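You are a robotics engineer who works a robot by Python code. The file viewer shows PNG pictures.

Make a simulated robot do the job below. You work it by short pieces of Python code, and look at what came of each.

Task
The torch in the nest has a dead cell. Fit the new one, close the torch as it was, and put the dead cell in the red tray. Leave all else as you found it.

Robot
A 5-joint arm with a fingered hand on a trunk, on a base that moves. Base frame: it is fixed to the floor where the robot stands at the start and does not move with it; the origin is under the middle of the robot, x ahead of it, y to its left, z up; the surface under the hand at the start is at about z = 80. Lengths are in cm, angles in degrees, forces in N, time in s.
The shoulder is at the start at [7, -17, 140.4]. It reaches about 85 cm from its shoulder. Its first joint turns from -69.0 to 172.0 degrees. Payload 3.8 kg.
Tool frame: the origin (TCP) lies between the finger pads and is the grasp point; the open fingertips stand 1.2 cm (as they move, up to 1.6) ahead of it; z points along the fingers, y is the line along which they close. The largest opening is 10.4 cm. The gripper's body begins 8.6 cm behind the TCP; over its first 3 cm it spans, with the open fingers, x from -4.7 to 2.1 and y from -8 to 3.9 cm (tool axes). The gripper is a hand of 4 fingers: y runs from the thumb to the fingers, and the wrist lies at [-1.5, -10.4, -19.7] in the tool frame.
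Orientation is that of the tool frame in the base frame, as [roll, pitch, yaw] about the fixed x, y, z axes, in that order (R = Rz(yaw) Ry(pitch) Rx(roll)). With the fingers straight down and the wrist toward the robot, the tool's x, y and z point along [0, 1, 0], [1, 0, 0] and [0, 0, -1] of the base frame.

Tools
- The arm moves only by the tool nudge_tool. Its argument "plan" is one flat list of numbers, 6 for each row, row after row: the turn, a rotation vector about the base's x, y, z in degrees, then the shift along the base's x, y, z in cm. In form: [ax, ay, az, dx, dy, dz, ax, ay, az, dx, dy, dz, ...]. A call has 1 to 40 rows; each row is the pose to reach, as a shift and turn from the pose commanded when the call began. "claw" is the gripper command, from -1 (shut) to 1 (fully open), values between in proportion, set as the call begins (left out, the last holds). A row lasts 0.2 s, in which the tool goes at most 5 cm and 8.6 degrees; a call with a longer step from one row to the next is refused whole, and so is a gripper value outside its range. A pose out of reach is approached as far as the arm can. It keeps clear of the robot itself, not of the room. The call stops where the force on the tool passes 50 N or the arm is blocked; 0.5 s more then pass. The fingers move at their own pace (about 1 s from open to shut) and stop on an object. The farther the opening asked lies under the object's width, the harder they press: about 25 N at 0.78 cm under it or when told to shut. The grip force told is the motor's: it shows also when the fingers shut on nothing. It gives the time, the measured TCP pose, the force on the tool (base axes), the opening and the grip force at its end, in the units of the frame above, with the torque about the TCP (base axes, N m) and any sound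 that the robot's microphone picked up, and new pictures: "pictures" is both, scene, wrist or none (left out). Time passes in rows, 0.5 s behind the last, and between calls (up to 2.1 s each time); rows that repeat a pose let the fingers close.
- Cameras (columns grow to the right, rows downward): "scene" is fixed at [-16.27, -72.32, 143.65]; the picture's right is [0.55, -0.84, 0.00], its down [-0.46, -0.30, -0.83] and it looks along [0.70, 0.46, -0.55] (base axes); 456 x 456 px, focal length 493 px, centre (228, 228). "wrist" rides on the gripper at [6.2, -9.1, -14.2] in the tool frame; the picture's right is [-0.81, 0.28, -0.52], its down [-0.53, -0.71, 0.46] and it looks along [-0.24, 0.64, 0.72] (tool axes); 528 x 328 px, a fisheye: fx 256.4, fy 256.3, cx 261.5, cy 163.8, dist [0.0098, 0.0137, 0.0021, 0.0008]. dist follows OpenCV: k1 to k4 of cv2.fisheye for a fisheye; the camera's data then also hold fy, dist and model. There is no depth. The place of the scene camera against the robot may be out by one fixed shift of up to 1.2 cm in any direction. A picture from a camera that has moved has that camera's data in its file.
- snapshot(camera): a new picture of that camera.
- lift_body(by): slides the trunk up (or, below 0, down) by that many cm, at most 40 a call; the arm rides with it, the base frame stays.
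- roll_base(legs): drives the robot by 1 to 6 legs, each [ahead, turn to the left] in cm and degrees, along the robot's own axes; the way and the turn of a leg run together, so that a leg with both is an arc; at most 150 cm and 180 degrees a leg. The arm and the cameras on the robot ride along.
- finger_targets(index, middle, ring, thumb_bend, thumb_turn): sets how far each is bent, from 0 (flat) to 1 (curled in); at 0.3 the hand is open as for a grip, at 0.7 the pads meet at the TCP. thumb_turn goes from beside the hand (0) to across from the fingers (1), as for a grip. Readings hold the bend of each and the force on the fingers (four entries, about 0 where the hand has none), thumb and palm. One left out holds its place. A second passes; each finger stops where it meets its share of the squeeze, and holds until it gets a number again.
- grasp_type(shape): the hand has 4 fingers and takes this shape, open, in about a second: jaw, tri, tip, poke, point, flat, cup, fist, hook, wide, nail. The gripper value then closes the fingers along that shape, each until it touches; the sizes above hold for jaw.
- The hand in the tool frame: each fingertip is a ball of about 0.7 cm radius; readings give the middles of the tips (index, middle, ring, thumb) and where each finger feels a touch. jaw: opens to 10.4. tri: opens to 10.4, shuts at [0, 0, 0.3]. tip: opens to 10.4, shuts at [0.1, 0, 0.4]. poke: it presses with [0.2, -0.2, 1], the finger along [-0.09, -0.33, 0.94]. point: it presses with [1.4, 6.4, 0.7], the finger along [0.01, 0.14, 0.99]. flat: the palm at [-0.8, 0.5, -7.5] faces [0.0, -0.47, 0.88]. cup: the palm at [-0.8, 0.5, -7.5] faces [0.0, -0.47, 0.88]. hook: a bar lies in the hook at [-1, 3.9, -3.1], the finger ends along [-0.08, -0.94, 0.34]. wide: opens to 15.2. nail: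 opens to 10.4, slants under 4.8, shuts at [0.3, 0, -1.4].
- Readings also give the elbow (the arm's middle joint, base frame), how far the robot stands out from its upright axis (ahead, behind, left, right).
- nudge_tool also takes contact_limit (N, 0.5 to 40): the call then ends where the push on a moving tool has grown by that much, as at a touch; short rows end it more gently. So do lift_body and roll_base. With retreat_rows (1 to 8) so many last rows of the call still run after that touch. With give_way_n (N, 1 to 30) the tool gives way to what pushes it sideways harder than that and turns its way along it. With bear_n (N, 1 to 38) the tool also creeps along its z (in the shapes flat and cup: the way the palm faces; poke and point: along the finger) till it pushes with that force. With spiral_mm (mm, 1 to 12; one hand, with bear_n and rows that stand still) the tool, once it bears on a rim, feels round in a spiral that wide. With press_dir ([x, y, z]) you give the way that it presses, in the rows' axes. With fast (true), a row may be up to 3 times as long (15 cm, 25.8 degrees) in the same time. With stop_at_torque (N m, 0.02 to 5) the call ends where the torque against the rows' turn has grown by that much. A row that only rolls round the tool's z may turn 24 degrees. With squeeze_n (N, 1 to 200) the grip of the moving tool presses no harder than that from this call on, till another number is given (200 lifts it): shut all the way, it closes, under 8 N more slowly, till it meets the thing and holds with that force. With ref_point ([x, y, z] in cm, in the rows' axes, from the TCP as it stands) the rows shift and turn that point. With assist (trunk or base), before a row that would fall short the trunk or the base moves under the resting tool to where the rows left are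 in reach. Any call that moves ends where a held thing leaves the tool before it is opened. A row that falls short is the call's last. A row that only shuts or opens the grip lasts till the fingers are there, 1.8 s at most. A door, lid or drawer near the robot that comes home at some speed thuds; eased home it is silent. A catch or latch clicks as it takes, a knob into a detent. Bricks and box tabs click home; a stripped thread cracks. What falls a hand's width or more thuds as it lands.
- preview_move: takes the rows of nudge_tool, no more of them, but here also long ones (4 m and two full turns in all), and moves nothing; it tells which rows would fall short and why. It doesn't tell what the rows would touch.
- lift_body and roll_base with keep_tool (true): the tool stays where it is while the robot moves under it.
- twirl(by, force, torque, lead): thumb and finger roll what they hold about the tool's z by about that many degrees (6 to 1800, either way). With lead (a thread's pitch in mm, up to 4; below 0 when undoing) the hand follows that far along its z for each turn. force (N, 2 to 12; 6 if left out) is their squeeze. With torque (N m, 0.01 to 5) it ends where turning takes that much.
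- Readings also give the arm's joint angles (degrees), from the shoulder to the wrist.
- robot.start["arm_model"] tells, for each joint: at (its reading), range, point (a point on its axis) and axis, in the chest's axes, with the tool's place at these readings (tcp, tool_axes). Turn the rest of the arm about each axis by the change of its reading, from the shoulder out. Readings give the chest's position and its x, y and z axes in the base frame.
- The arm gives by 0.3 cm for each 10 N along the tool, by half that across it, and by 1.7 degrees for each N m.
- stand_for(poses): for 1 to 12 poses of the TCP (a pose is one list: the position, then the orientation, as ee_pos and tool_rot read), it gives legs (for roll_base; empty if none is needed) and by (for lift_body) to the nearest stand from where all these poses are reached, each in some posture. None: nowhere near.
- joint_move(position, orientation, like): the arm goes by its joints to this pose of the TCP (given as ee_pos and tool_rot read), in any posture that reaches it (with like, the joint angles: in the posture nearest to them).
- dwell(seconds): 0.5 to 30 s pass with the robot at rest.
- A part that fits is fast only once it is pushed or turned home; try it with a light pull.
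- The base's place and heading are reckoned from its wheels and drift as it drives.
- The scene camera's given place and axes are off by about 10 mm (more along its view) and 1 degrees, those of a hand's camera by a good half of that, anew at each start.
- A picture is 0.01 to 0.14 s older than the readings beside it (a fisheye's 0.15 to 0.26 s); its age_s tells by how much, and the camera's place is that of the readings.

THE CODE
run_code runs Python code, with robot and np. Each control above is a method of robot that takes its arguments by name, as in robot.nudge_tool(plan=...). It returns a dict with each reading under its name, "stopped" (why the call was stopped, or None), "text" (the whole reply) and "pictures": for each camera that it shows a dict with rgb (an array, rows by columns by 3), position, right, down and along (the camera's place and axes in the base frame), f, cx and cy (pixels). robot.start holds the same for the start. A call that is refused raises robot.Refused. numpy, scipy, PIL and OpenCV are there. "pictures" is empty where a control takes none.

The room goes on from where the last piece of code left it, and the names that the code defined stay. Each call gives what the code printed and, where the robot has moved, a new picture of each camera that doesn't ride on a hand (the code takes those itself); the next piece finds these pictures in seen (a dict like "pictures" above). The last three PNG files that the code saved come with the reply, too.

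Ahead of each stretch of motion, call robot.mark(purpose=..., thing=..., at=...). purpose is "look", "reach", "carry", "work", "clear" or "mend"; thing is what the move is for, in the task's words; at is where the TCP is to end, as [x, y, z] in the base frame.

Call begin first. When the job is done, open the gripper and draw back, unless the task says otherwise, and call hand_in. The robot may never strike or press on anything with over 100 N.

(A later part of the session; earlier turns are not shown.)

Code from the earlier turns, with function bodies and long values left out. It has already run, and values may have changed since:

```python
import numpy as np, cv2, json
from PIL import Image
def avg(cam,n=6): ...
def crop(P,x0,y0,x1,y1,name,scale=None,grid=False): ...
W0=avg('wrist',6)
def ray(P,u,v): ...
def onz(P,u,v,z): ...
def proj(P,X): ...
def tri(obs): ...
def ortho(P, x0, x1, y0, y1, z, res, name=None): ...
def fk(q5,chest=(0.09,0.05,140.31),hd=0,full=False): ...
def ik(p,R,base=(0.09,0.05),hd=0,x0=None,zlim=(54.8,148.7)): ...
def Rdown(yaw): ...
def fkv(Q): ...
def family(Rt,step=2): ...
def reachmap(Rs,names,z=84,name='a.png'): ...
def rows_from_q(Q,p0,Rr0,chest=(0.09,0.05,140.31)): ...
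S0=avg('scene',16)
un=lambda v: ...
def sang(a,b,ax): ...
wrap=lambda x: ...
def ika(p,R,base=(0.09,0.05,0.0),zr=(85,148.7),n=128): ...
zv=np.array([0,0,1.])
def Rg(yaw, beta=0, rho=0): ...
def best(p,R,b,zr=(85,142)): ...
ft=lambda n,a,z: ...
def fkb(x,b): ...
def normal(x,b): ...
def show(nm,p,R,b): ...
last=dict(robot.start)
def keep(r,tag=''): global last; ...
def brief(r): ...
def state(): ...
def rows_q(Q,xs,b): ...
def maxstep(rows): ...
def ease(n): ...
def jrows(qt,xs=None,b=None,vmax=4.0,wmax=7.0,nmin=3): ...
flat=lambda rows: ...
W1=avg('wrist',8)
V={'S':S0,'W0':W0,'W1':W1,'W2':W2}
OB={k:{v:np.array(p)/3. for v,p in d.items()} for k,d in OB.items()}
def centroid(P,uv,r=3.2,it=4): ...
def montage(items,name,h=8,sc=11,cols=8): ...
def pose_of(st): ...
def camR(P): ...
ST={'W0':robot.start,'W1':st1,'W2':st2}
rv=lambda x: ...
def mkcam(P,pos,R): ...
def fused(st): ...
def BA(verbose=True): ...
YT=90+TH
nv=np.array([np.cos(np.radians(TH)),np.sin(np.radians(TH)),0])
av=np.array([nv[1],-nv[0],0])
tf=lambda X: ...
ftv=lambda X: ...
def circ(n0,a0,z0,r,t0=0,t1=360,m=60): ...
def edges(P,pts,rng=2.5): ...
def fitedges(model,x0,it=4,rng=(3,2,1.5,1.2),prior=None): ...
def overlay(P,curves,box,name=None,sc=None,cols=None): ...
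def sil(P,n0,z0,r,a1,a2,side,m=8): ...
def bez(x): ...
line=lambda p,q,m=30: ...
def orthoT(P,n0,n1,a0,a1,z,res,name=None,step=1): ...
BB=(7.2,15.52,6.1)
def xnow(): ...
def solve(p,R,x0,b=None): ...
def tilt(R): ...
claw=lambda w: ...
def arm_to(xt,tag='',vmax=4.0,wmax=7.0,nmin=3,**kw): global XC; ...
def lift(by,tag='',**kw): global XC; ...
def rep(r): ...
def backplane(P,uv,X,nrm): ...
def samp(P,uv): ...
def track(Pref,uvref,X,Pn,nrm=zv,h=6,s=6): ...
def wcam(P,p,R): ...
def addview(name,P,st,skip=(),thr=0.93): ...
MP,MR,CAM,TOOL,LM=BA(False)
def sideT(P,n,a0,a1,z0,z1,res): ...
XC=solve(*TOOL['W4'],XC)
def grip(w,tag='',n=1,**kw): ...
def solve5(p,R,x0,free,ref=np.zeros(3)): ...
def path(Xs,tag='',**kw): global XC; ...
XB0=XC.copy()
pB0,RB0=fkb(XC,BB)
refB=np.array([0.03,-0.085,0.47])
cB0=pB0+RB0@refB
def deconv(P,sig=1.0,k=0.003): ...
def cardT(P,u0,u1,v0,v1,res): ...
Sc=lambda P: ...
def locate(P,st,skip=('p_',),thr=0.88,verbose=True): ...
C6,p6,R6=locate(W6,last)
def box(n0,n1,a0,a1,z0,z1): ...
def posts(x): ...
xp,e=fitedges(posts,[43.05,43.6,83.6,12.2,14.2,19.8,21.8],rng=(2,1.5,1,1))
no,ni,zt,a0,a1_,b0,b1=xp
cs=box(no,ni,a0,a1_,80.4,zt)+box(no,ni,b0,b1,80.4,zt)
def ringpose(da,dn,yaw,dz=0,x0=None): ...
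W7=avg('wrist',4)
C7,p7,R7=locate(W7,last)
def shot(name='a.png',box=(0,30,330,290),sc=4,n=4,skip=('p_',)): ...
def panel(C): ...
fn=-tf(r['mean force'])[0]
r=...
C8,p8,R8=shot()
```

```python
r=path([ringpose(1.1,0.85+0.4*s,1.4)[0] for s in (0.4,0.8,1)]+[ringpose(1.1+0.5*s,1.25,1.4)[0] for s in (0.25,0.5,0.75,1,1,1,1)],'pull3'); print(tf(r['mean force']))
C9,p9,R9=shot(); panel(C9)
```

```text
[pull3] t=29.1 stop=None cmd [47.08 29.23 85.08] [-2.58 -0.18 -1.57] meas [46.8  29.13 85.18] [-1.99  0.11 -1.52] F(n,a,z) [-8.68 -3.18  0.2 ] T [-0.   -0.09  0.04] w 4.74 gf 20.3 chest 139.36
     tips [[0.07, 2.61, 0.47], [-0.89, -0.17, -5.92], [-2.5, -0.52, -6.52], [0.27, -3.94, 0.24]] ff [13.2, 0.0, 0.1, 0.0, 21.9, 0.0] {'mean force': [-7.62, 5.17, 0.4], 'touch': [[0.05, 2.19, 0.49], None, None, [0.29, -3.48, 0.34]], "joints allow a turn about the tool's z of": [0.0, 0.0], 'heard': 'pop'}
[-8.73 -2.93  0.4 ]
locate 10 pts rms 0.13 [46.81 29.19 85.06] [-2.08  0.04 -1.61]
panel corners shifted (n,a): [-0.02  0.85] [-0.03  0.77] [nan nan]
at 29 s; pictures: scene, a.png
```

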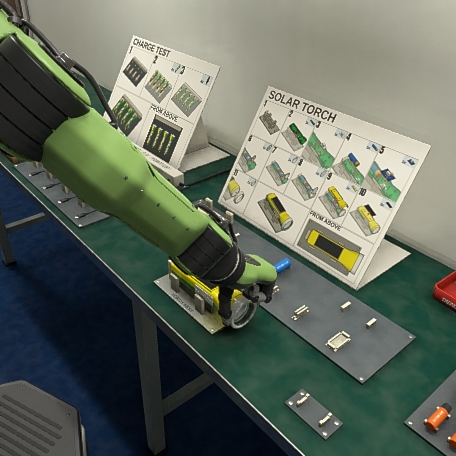

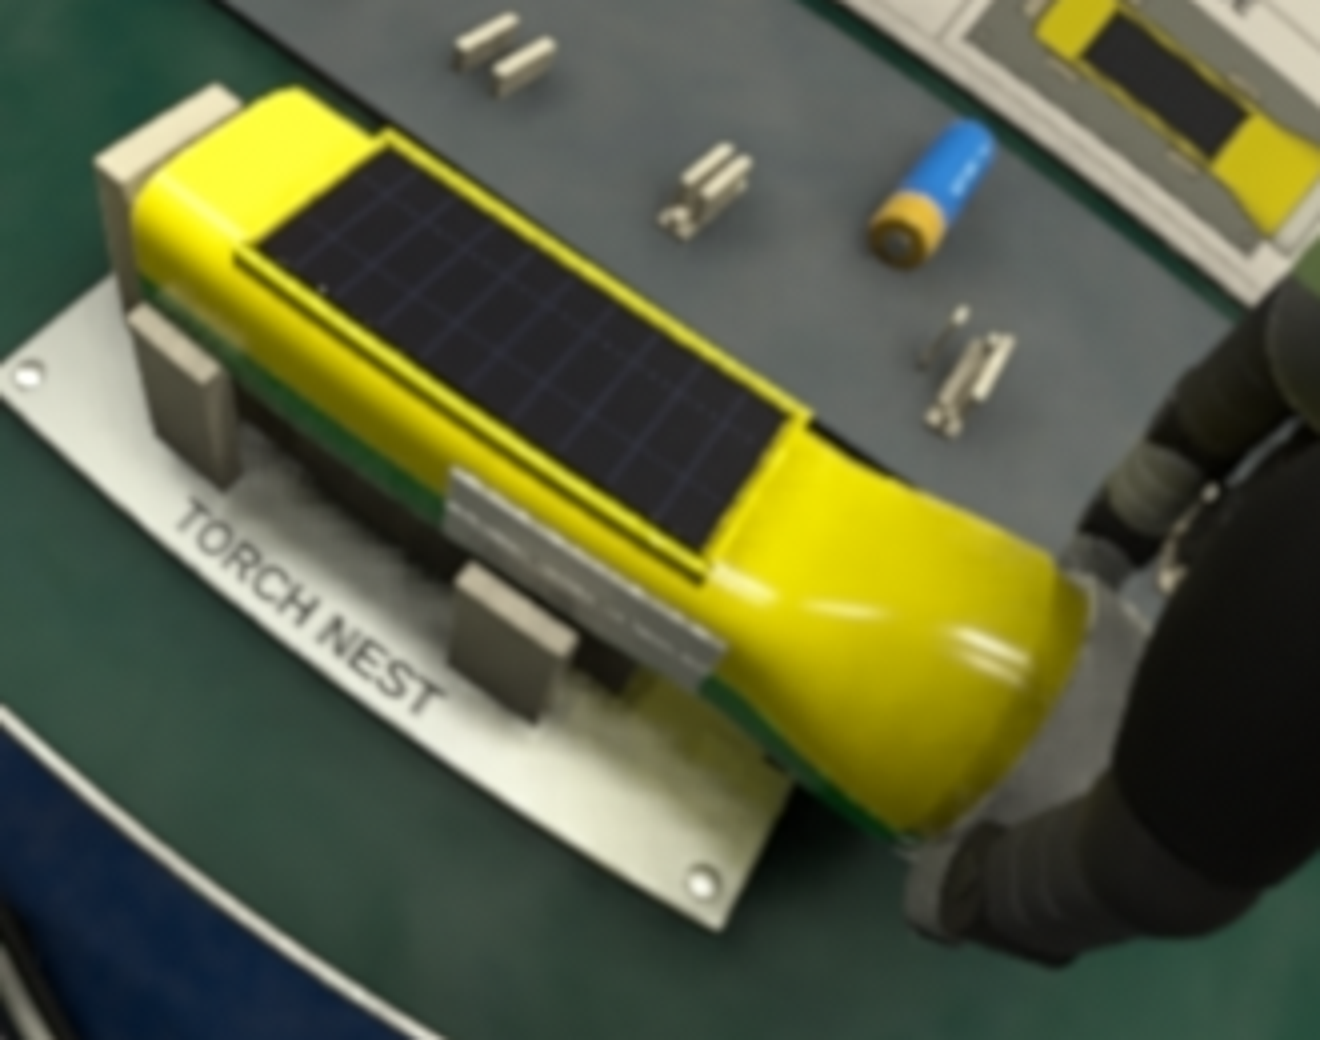

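```python
W9=C9
seq=[(1.62,1.05),(1.68,0.75),(1.8,0.52),(2.0,0.42),(2.3,0.38),(2.7,0.36),(3.1,0.35),(3.4,0.35),(3.5,0.35)]
r=path([ringpose(a,n,1.3)[0] for a,n in seq],'draw off')
C10,p10,R10=shot(box=(0,30,360,300)); panel(C10); st10=dict(last)
S10=avg('scene',6); crop(S10,160,240,290,350,'b.png',grid=True)
```

```text
[draw off] t=31.3 stop=None cmd [46.19 31.13 85.07] [-1.84 -0.17 -1.47] meas [46.09 31.02 85.02] [-1.45  0.02 -1.51] F(n,a,z) [-0.19 -0.67  0.6 ] T [ 0.01 -0.   -0.04] w 4.64 gf 19.8 chest 139.23
     tips [[0.1, 3.11, 0.38], [-0.89, -0.17, -5.92], [-2.5, -0.52, -6.52], [0.02, -3.52, 0.28]] ff [18.4, 0.0, 0.0, 0.0, 18.6, 0.0] {'touch': [[0.07, 2.71, 0.52], None, None, [-0.04, -2.99, 0.38]], "joints allow a turn about the tool's z of": [0.0, 0.0]}
locate 12 pts rms 0.28 [46.09 31.14 84.96] [-1.32 -0.09 -1.56]
panel corners shifted (n,a): [-0.03  0.82] [-0.04  0.74] [nan nan]
at 31 s; pictures: scene, a.png, b.png
```

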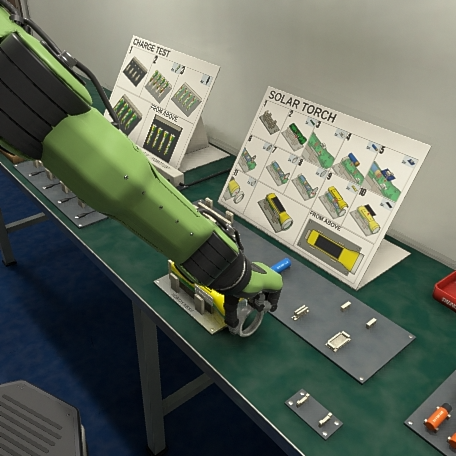

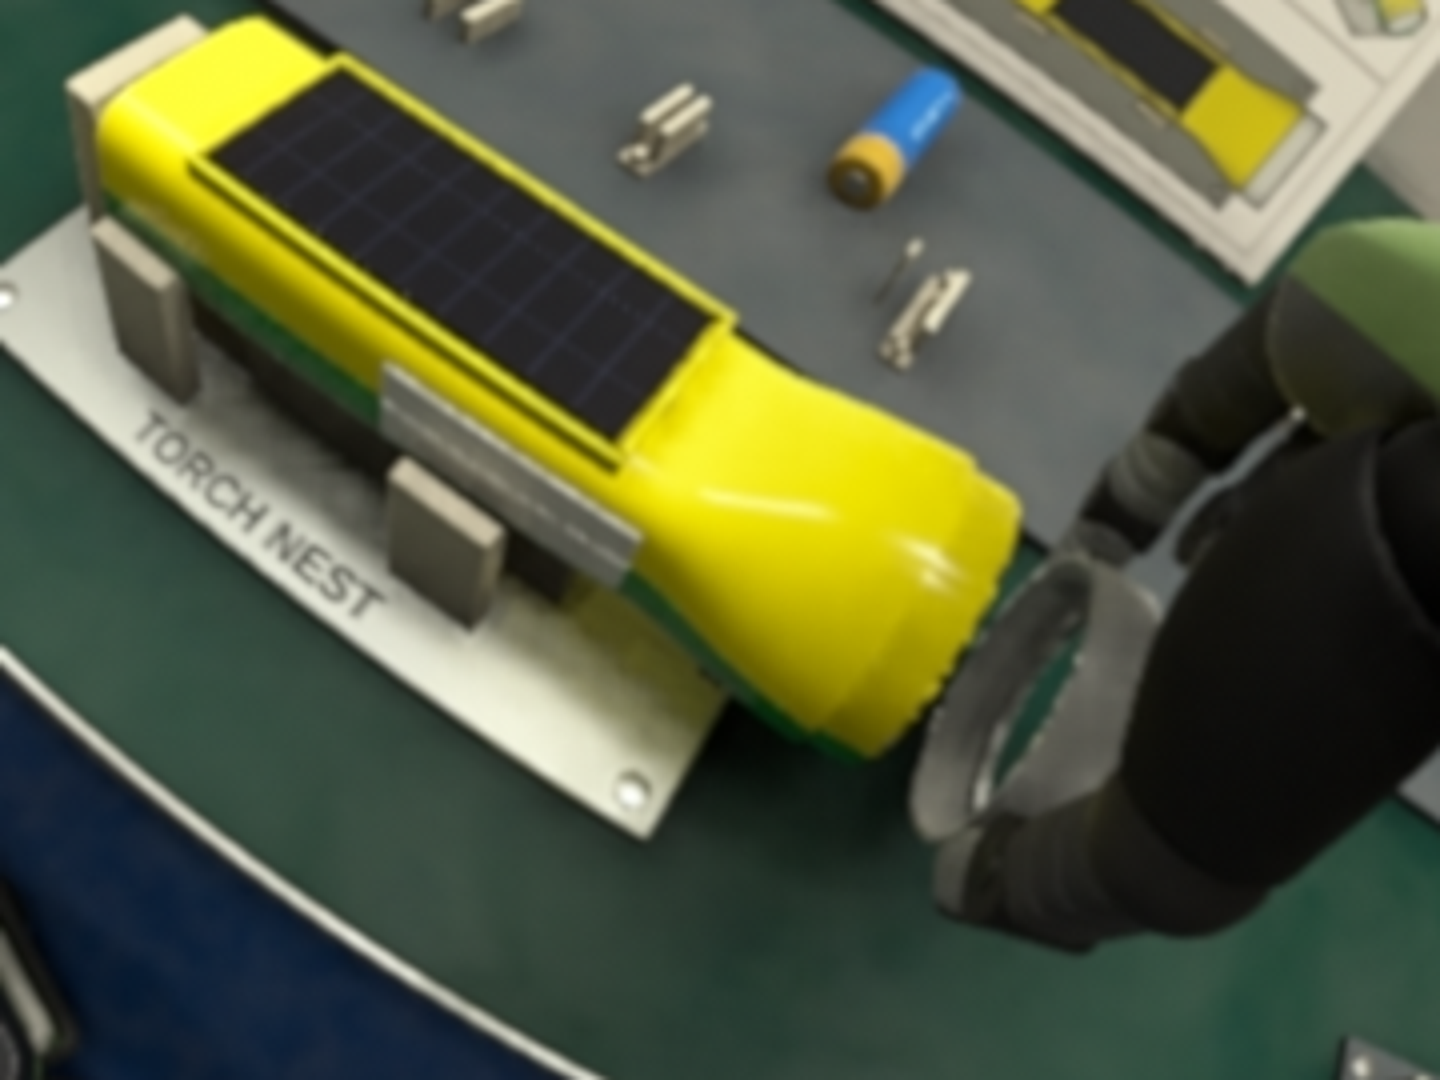

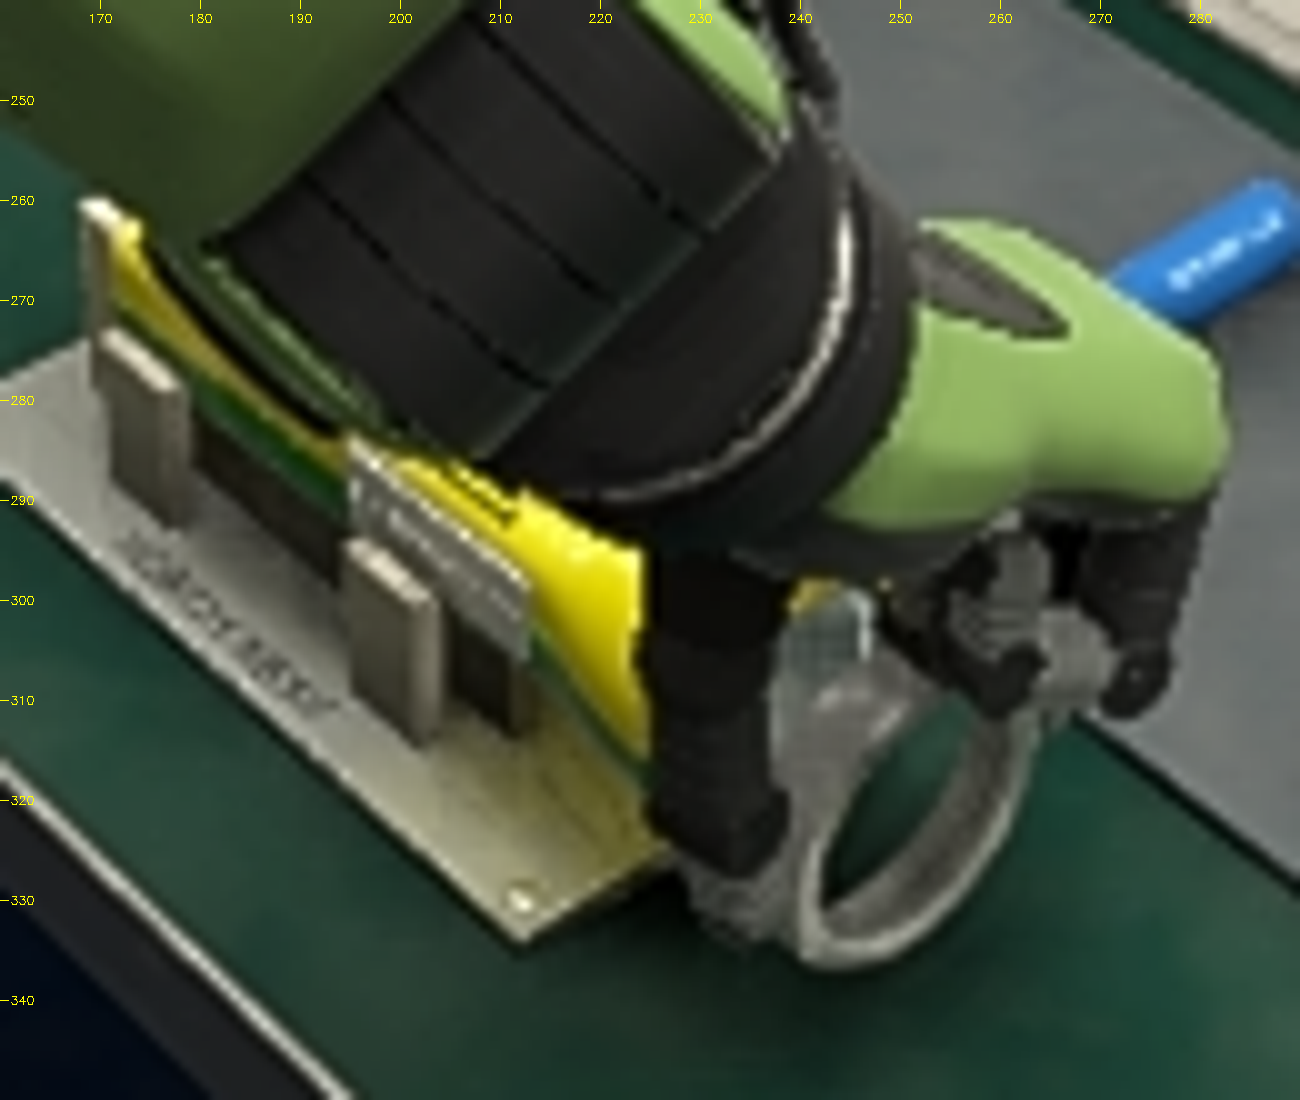

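```python
W10=avg('wrist',12); C10,p10,R10=locate(W10,last)
def tcam(P): return mkcam(P,MP,MR)   # camera in the tool frame
def rcirc(x,dx,r,t0=0,t1=360,m=60):
    # ring in the tool frame: x=(x of rear face,y,z,pitch,yaw); t=0 far side(+y), 90 top(-z)
    t=np.radians(np.linspace(t0,t1,m)); P=np.stack([np.full(m,dx+0.7),r*np.cos(t),-r*np.sin(t)],1)
    return P@rv([0,x[3],x[4]]).T+np.array([x[0]-0.7,x[1],x[2]])
T10=tcam(deconv(W10,0.8,0.01))
x=[0.73,-0.14,0.47,0,0]
overlay(T10,[rcirc(x,0,2.9),rcirc(x,0,2.65),rcirc(x,-1.4,2.5)],(205,155,305,265),'a.png')
Image.fromarray(np.hstack([orthoT(CAM[v],53.5,62,38,44.5,81.0,75) for v in ('W0','W1','S')])).save('b.png')
orthoT(deconv(C10,0.8,0.01),41,51,9,33,84.55,60,'c.png');
```

```text
locate 12 pts rms 0.28 [46.09 31.14 84.96] [-1.32 -0.09 -1.56]
at 31 s; pictures: a.png, b.png, c.png
```

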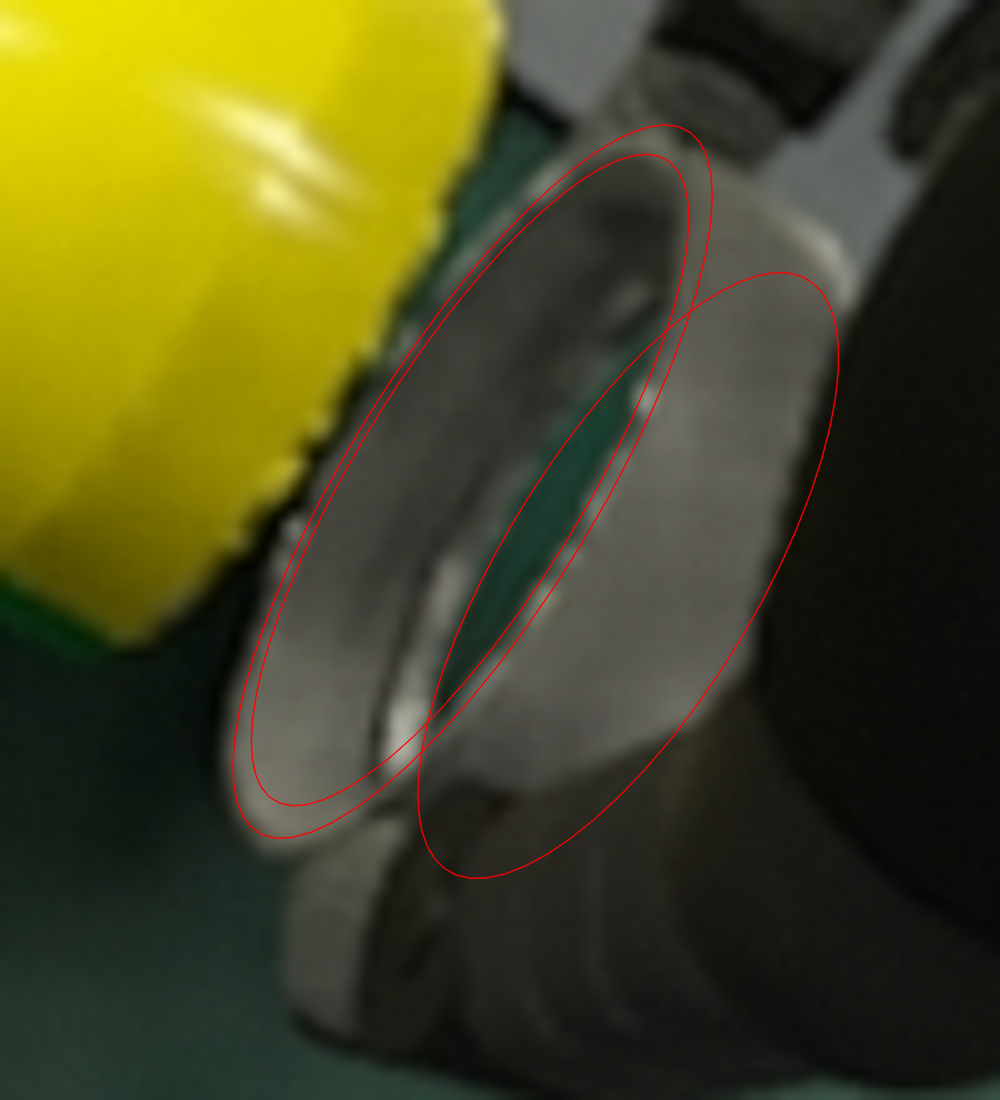

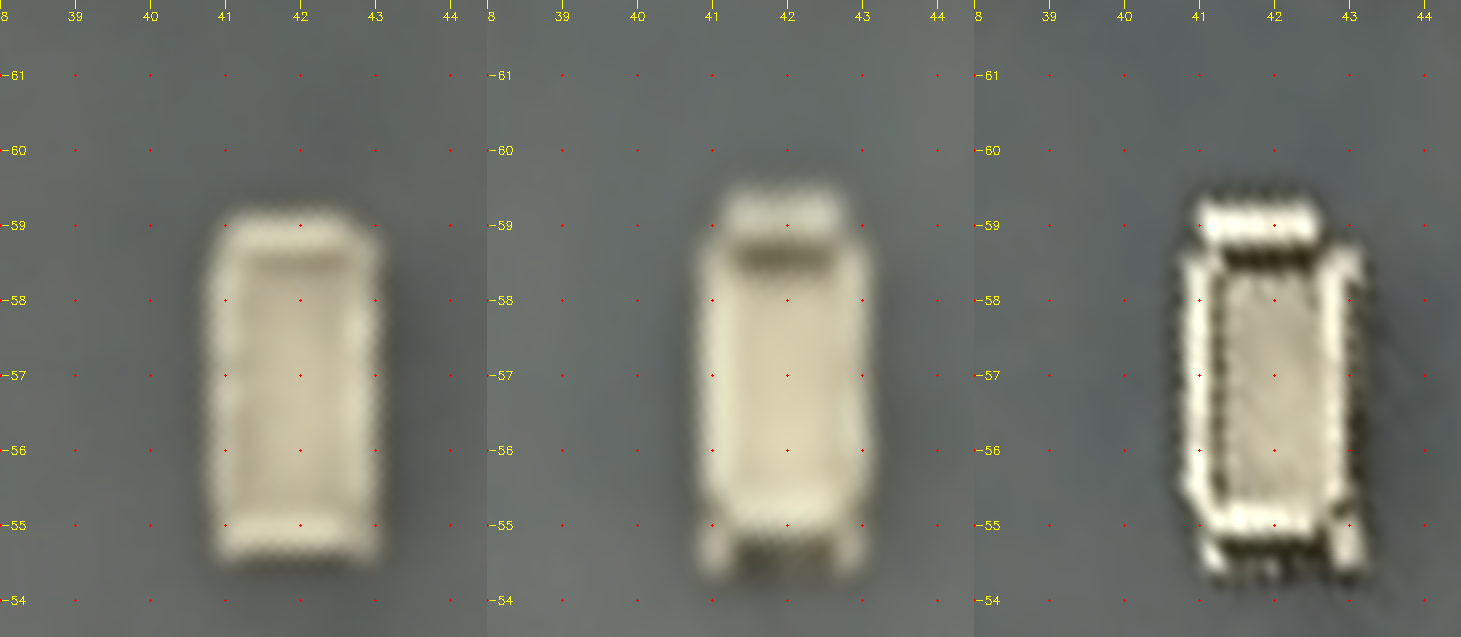

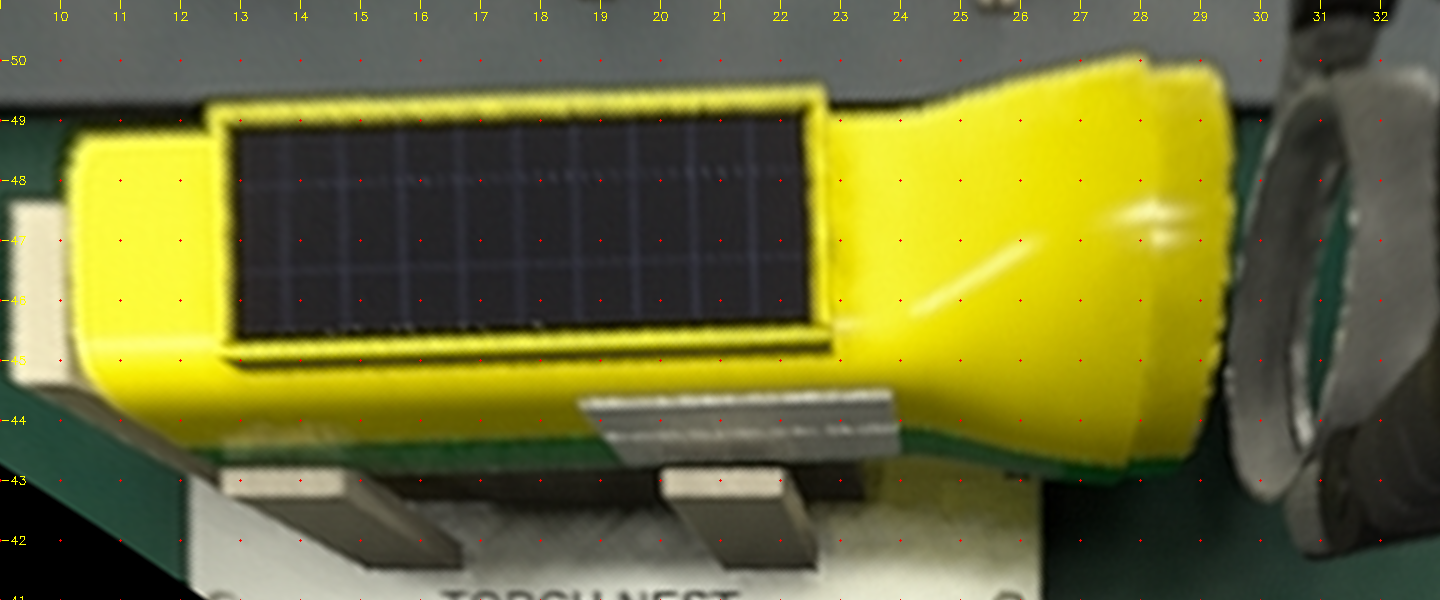

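```python
def ringmodel(T):
    return lambda x:[(T,rcirc(x,0,x[5],170,285,25)),(T,rcirc(x,0,x[6],80,135,12)),(T,rcirc(x,-1.4,x[7],225,275,12)),(T,rcirc(x,0,x[5],325,345,5))]
xr,e=fitedges(ringmodel(T10),[0.73,-0.14,0.47,0,0,2.93,2.65,2.5],rng=(2,1.5,1.2),prior=lambda x:(x-[0.73,-0.14,0.47,0,0,2.92,2.65,2.5])/np.array([0.3,0.1,0.2,5,3,0.03,0.1,0.1])*0.5); print(xr,e)
XC=solve(p10,R10,XC); print(XC)
refB=np.array([0.05,-0.14,0.47]); RC=Rg(YT); cC=ft(56.8,41.95,83.5)
xc_=solve(cC-RC@refB,RC,XC); print(xc_,normal(xc_,BB))
print(np.array([tf(fkb(np.r_[XC[:5]+(xc_[:5]-XC[:5])*s,XC[5]],BB)[0]) for s in np.linspace(0,1,6)]))
robot.mark(purpose='carry',thing="torch's bezel ring",at=[float(v) for v in cC-RC@refB])
r=arm_to(xc_,'over cradle',vmax=3.0)
r=lift(xc_[5]+2.0-XC[5],'down')
C11,p11,R11=shot(box=(0,0,528,328),sc=3); st11=dict(last)
```

```text
[ 0.83 -0.19  0.38  0.29 -1.88  2.92  2.66  2.51] 0.511419139626773
[-47.33  64.1   71.07   5.13  79.43 139.21]
[-54.63  88.37  47.23  29.92 105.96 122.32] (array([-0.62, -0.56,  0.55]), array([-11.78,   7.09,  -6.7 ]))
[[ 46.09  31.14  84.96]
 [ 47.81  34.34  87.48]
 [ 49.78  37.09  90.39]
 [ 51.98  39.32  93.63]
 [ 54.38  40.97  97.14]
 [ 56.94  42.   100.85]]
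[over cradle] t=35.0 stop=None cmd [ 56.94  42.   100.85] [ 0.  0. -0.] meas [ 56.85  42.01 100.94] [-0.74  0.25  0.31] F(n,a,z) [ 0.12 -1.07  0.2 ] T [-0.   -0.01 -0.02] w 4.17 gf 20.2 chest 139.6
     tips [[-0.06, 2.89, 0.44], [-0.89, -0.17, -5.92], [-2.5, -0.52, -6.52], [0.0, -3.22, 0.33]] ff [19.1, 0.0, 0.0, 0.0, 16.1, 0.1] {'touch': [[-0.03, 2.5, 0.52], None, None, [-0.06, -2.77, 0.6]], "joints allow a turn about the tool's z of": [0.0, 0.0]}
[down] t=37.3 stop=None cmd [56.94 42.   85.97] [ 0.  0. -0.] meas [56.97 41.99 86.24] [-0.67  0.01  0.18] F(n,a,z) [-0.8   0.85  0.7 ] T [0.02 0.03 0.01] w 4.17 gf 20.5 chest 124.73
     tips [[-0.06, 2.89, 0.44], [-0.89, -0.17, -5.92], [-2.5, -0.52, -6.52], [0.0, -3.22, 0.33]] ff [19.2, 0.0, 0.0, 0.1, 16.1, 0.0] {'touch': [[0.04, 2.53, 0.44], None, None, [-0.07, -2.8, 0.56]]}
locate 3 pts rms 0.45 [57.05 42.35 85.97] [-0.46 -0.14  0.19]
at 37 s; pictures: scene, a.png
```

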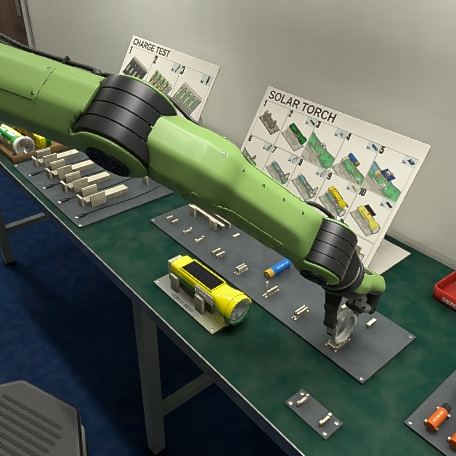

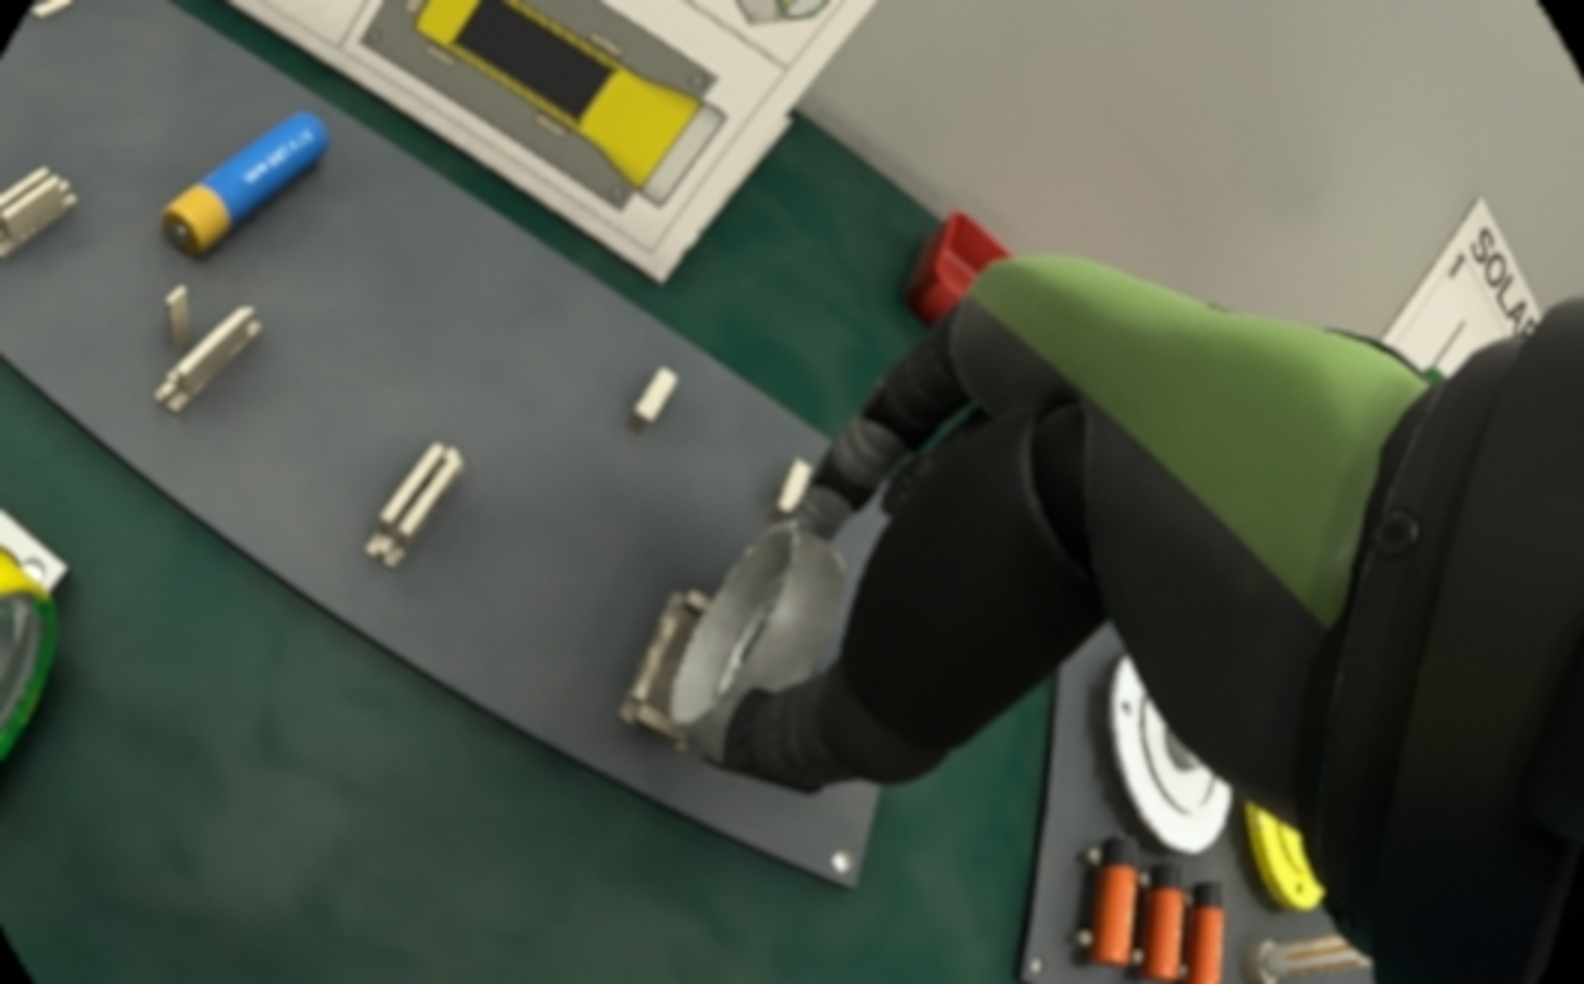

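```python
W11=avg('wrist',12); S11=avg('scene',10)
T11=tcam(deconv(W11,0.8,0.01))
x=[0.8,-0.15,1.6,0,0]
overlay(T11,[rcirc(x,0,2.92),rcirc(x,0,2.65),rcirc(x,-1.4,2.5)],(200,155,305,265),'a.png')
crop(S11,305,285,385,365,'b.png',grid=True)
crop(deconv(W11,0.8,0.01),40,20,300,310,'c.png',grid=True)
```

```text
at 37 s; pictures: a.png, b.png, c.png
```

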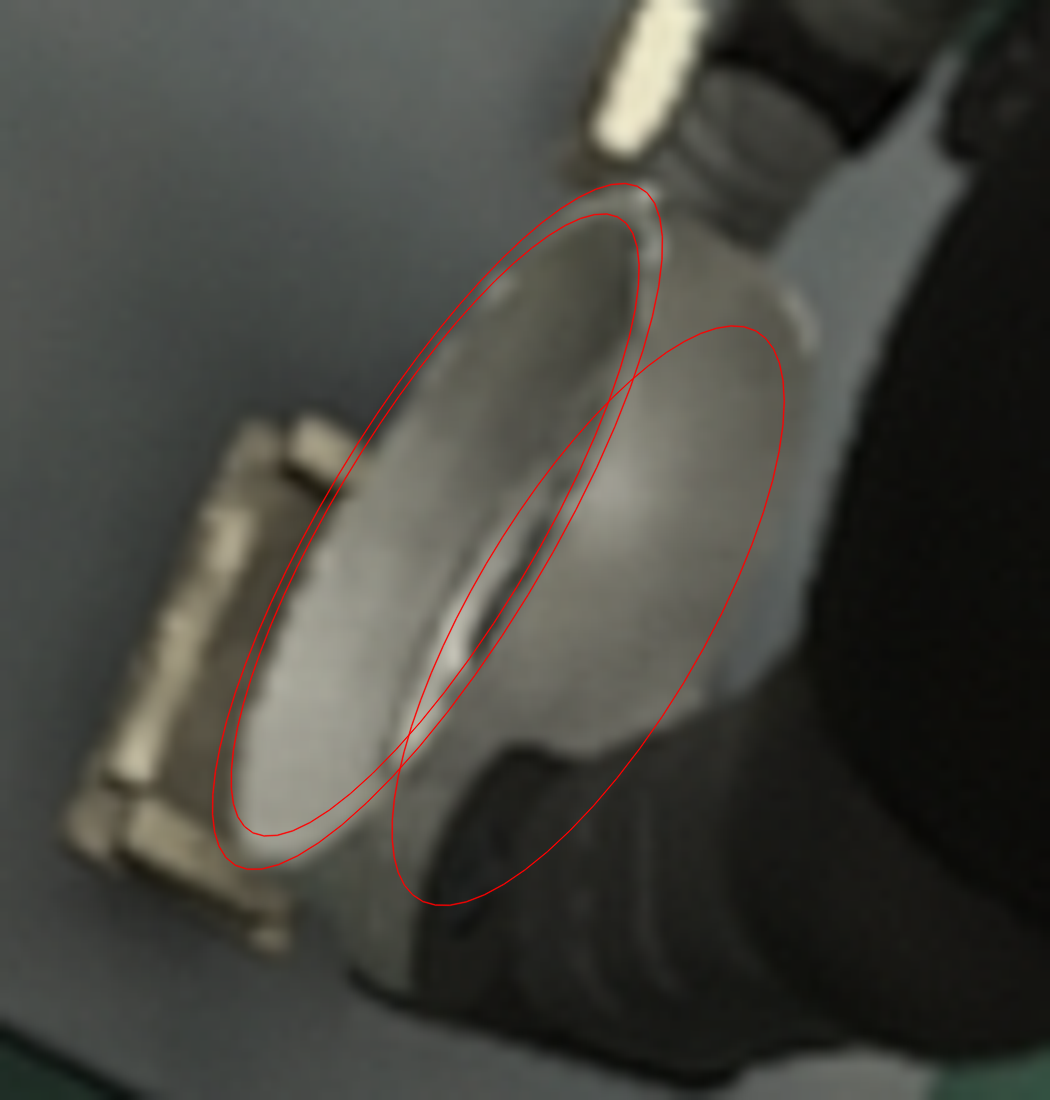

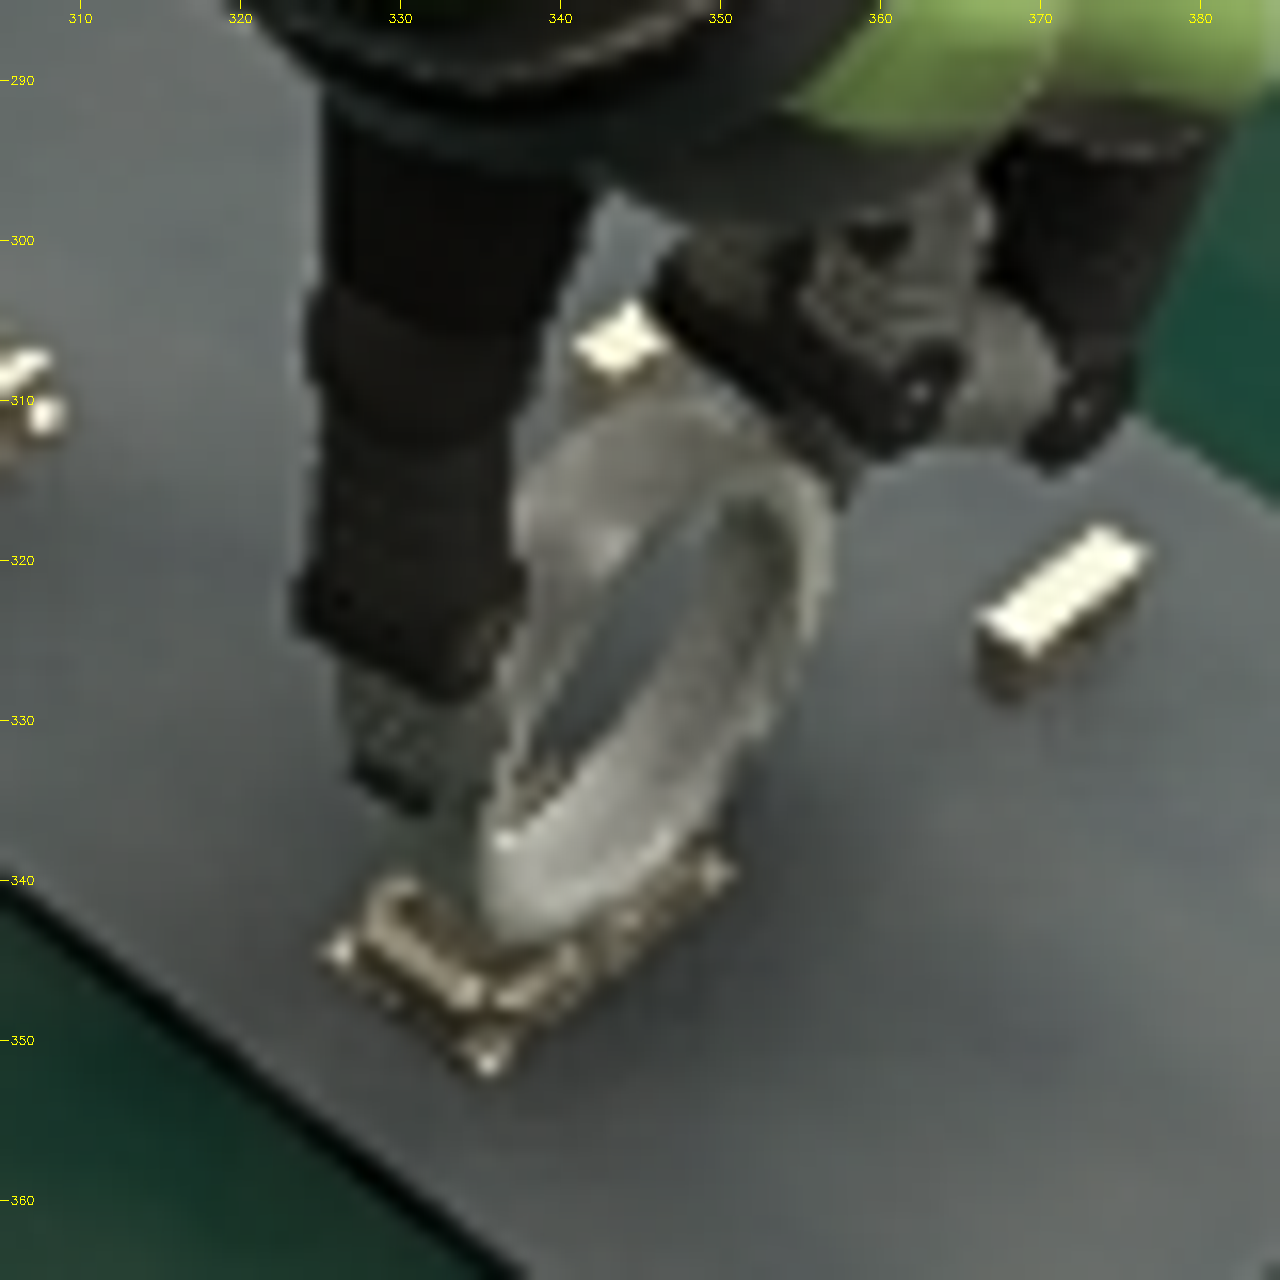

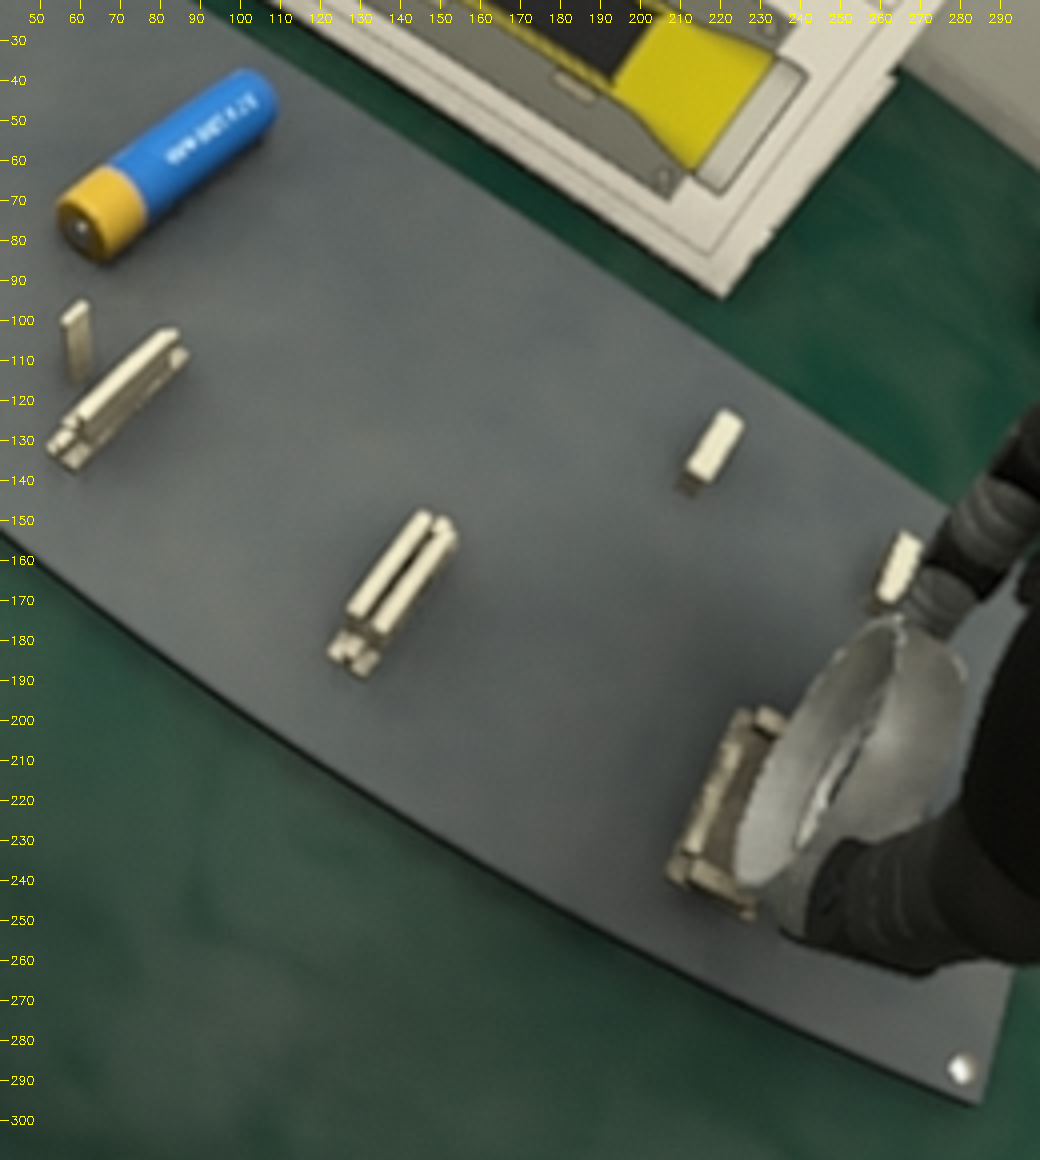

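```python
V['W11']=W11; ST['W11']=st11
OB['m_nr']['W11']=centroid(W11,(280.3,287.3),4.5); OB['mc_nr']['W11']=np.array([285.2,296.3]); OB['card_br']['W11']=np.array([221,94.3]); OB['m2']['W11']=centroid(W11,(345.3,322),3.5)
OB['blk1']={'S':centroid(S0,(346,305),7),'W0':centroid(W0,(150.5,158.3),9),'W1':centroid(W1,(201.8,75.5),8),'W11':centroid(W11,(219,131.5),12)}
OB['blk2']={'S':centroid(S0,(371.3,321.8),7.5),'W0':centroid(W0,(173.7,182.7),9),'W1':centroid(W1,(230.3,92.3),8)}
OB['post']={'S':np.array([267.2,282.0]),'W1':np.array([111.6,56.5]),'W11':np.array([58.7,98.3]),'W4':np.array([255.6,108.5])}
OB['cr_nl']={'S':np.array([326.3,344.3]),'W1':np.array([197.5,126.6]),'W11':np.array([208.6,237.6])}
OB['cr_nr']={'S':np.array([335.5,351.2]),'W1':np.array([208.3,132.8]),'W11':np.array([227,248.6])}
# view 10 too
V['W10']=W10; ST['W10']=st10; addview('W10',W10,st10,skip=('p_','blk','post','cr_'),thr=0.9)
MP,MR,CAM,TOOL,LM=BA(False)
print(tf(TOOL['W11'][0]),tilt(TOOL['W11'][1]),'W4',tf(TOOL['W4'][0]),'W10',tf(TOOL['W10'][0]),tilt(TOOL['W10'][1]),MP)
for k in OB:
    if 'W11' in OB[k]: print(k,tf(LM[k]),{v:np.round(proj(CAM[v],LM[k])[0]-uv,1).tolist() for v,uv in OB[k].items()})
p11,R11=TOOL['W11']; T11=tcam(deconv(W11,0.8,0.01))
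def intool(C,p,R): return mkcam(C,R.T@(C['position']-p),R.T@camR(C))
TS=intool(Sc(S11),p11,R11)
def rm11(x): return [(T11,rcirc(x,0,2.92,195,290,25)),(T11,rcirc(x,0,2.66,40,110,12)),(T11,rcirc(x,-1.4,2.85,40,110,12)),(TS,rcirc(x,-1.4,2.85,-20,40,12)),(TS,rcirc(x,0,2.92,50,100,12)),(TS,rcirc(x,-1.4,2.85,225,290,12))]
xr,e=fitedges(rm11,[0.7,-0.15,1.6,-2,0],rng=(2,1.5,1.2),prior=lambda x:(x-[0.7,-0.15,1.6,0,0])/np.array([0.3,0.1,0.3,5,3])*0.5); print(xr,e)
cs=[rcirc(xr,0,2.92),rcirc(xr,0,2.65),rcirc(xr,-1.4,2.85),rcirc(xr,-1.4,2.5)]
overlay(T11,cs,(200,155,305,265),'a.png'); overlay(TS,cs,(315,295,375,355),'b.png')
print('ring centre',tf(p11+R11@[xr[0]-0.7,xr[1],xr[2]]),'bottom',tf(p11+R11@rcirc(xr,-0.7,2.92,270,270,1)[0]),'axis',tf(R11@rv([0,xr[3],xr[4]])[:,0]))
Image.fromarray(np.hstack([orthoT(CAM[v],53.5,62,38,44.5,80.9,75) for v in ('W0','W11','S')])).save('c.png')
```

```text
W10 ['m_nr', 's1', 's2', 'm2', 'card_br', 'nc_nr', 'mc_nr', 'r_v2', 'r_pcb', 'r_lens']
[56.98 42.11 86.07] [-0.67 -0.08  0.21] W4 [45.86 27.57 85.16] W10 [46.09 31.06 85.04] [-1.44 -0.03 -1.6 ] [  6.02  -9.38 -14.04]
m_nr [53.81 48.88 80.49] {'S': [0.0, 0.0], 'W0': [0.2, -0.2], 'W1': [-0.0, 0.0], 'W2': [-0.0, 0.1], 'W3': [-0.0, 0.0], 'W11': [0.1, 0.1], 'W10': [-0.2, -0.0]}
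m2 [52.82 58.26 80.53] {'S': [0.2, -0.0], 'W0': [0.1, -0.2], 'W2': [-0.3, 0.2], 'W3': [-0.4, 0.0], 'W11': [0.2, -0.0], 'W10': [-0.2, 0.1]}
card_br [70.46 35.28 80.52] {'S': [-0.0, 0.5], 'W0': [-0.4, 0.2], 'W1': [0.1, -0.5], 'W11': [0.4, 0.2], 'W10': [-0.3, -0.9]}
mc_nr [53.2  49.54 80.44] {'S': [0.1, 0.7], 'W0': [-0.4, 0.3], 'W1': [-0.1, 0.1], 'W2': [0.3, -0.3], 'W3': [0.3, -0.3], 'W4': [0.2, -0.1], 'W11': [-1.1, -0.2], 'W10': [0.4, 0.0]}
blk1 [64.47 37.25 81.58] {'S': [0.0, -0.2], 'W0': [0.1, 0.1], 'W1': [0.0, -0.1], 'W11': [-0.1, 0.2]}
post [56.87 24.44 82.62] {'S': [0.2, -0.0], 'W1': [0.1, -0.2], 'W11': [-0.1, 0.2], 'W4': [-0.1, -0.0]}
cr_nl [54.87 40.85 80.88] {'S': [0.2, -0.2], 'W1': [-0.2, 0.1], 'W11': [-0.0, 0.0]}
cr_nr [54.86 42.69 80.76] {'S': [-0.4, -0.1], 'W1': [-0.1, 0.7], 'W11': [0.3, -0.3]}
[ 0.84 -0.13  1.25 -2.54 -2.75] 0.6530342207189378
ring centre [56.87 41.97 84.81] bottom [56.91 42.11 81.9 ] axis [-0.04 -1.   -0.05]
at 37 s; pictures: a.png, b.png, c.png
```

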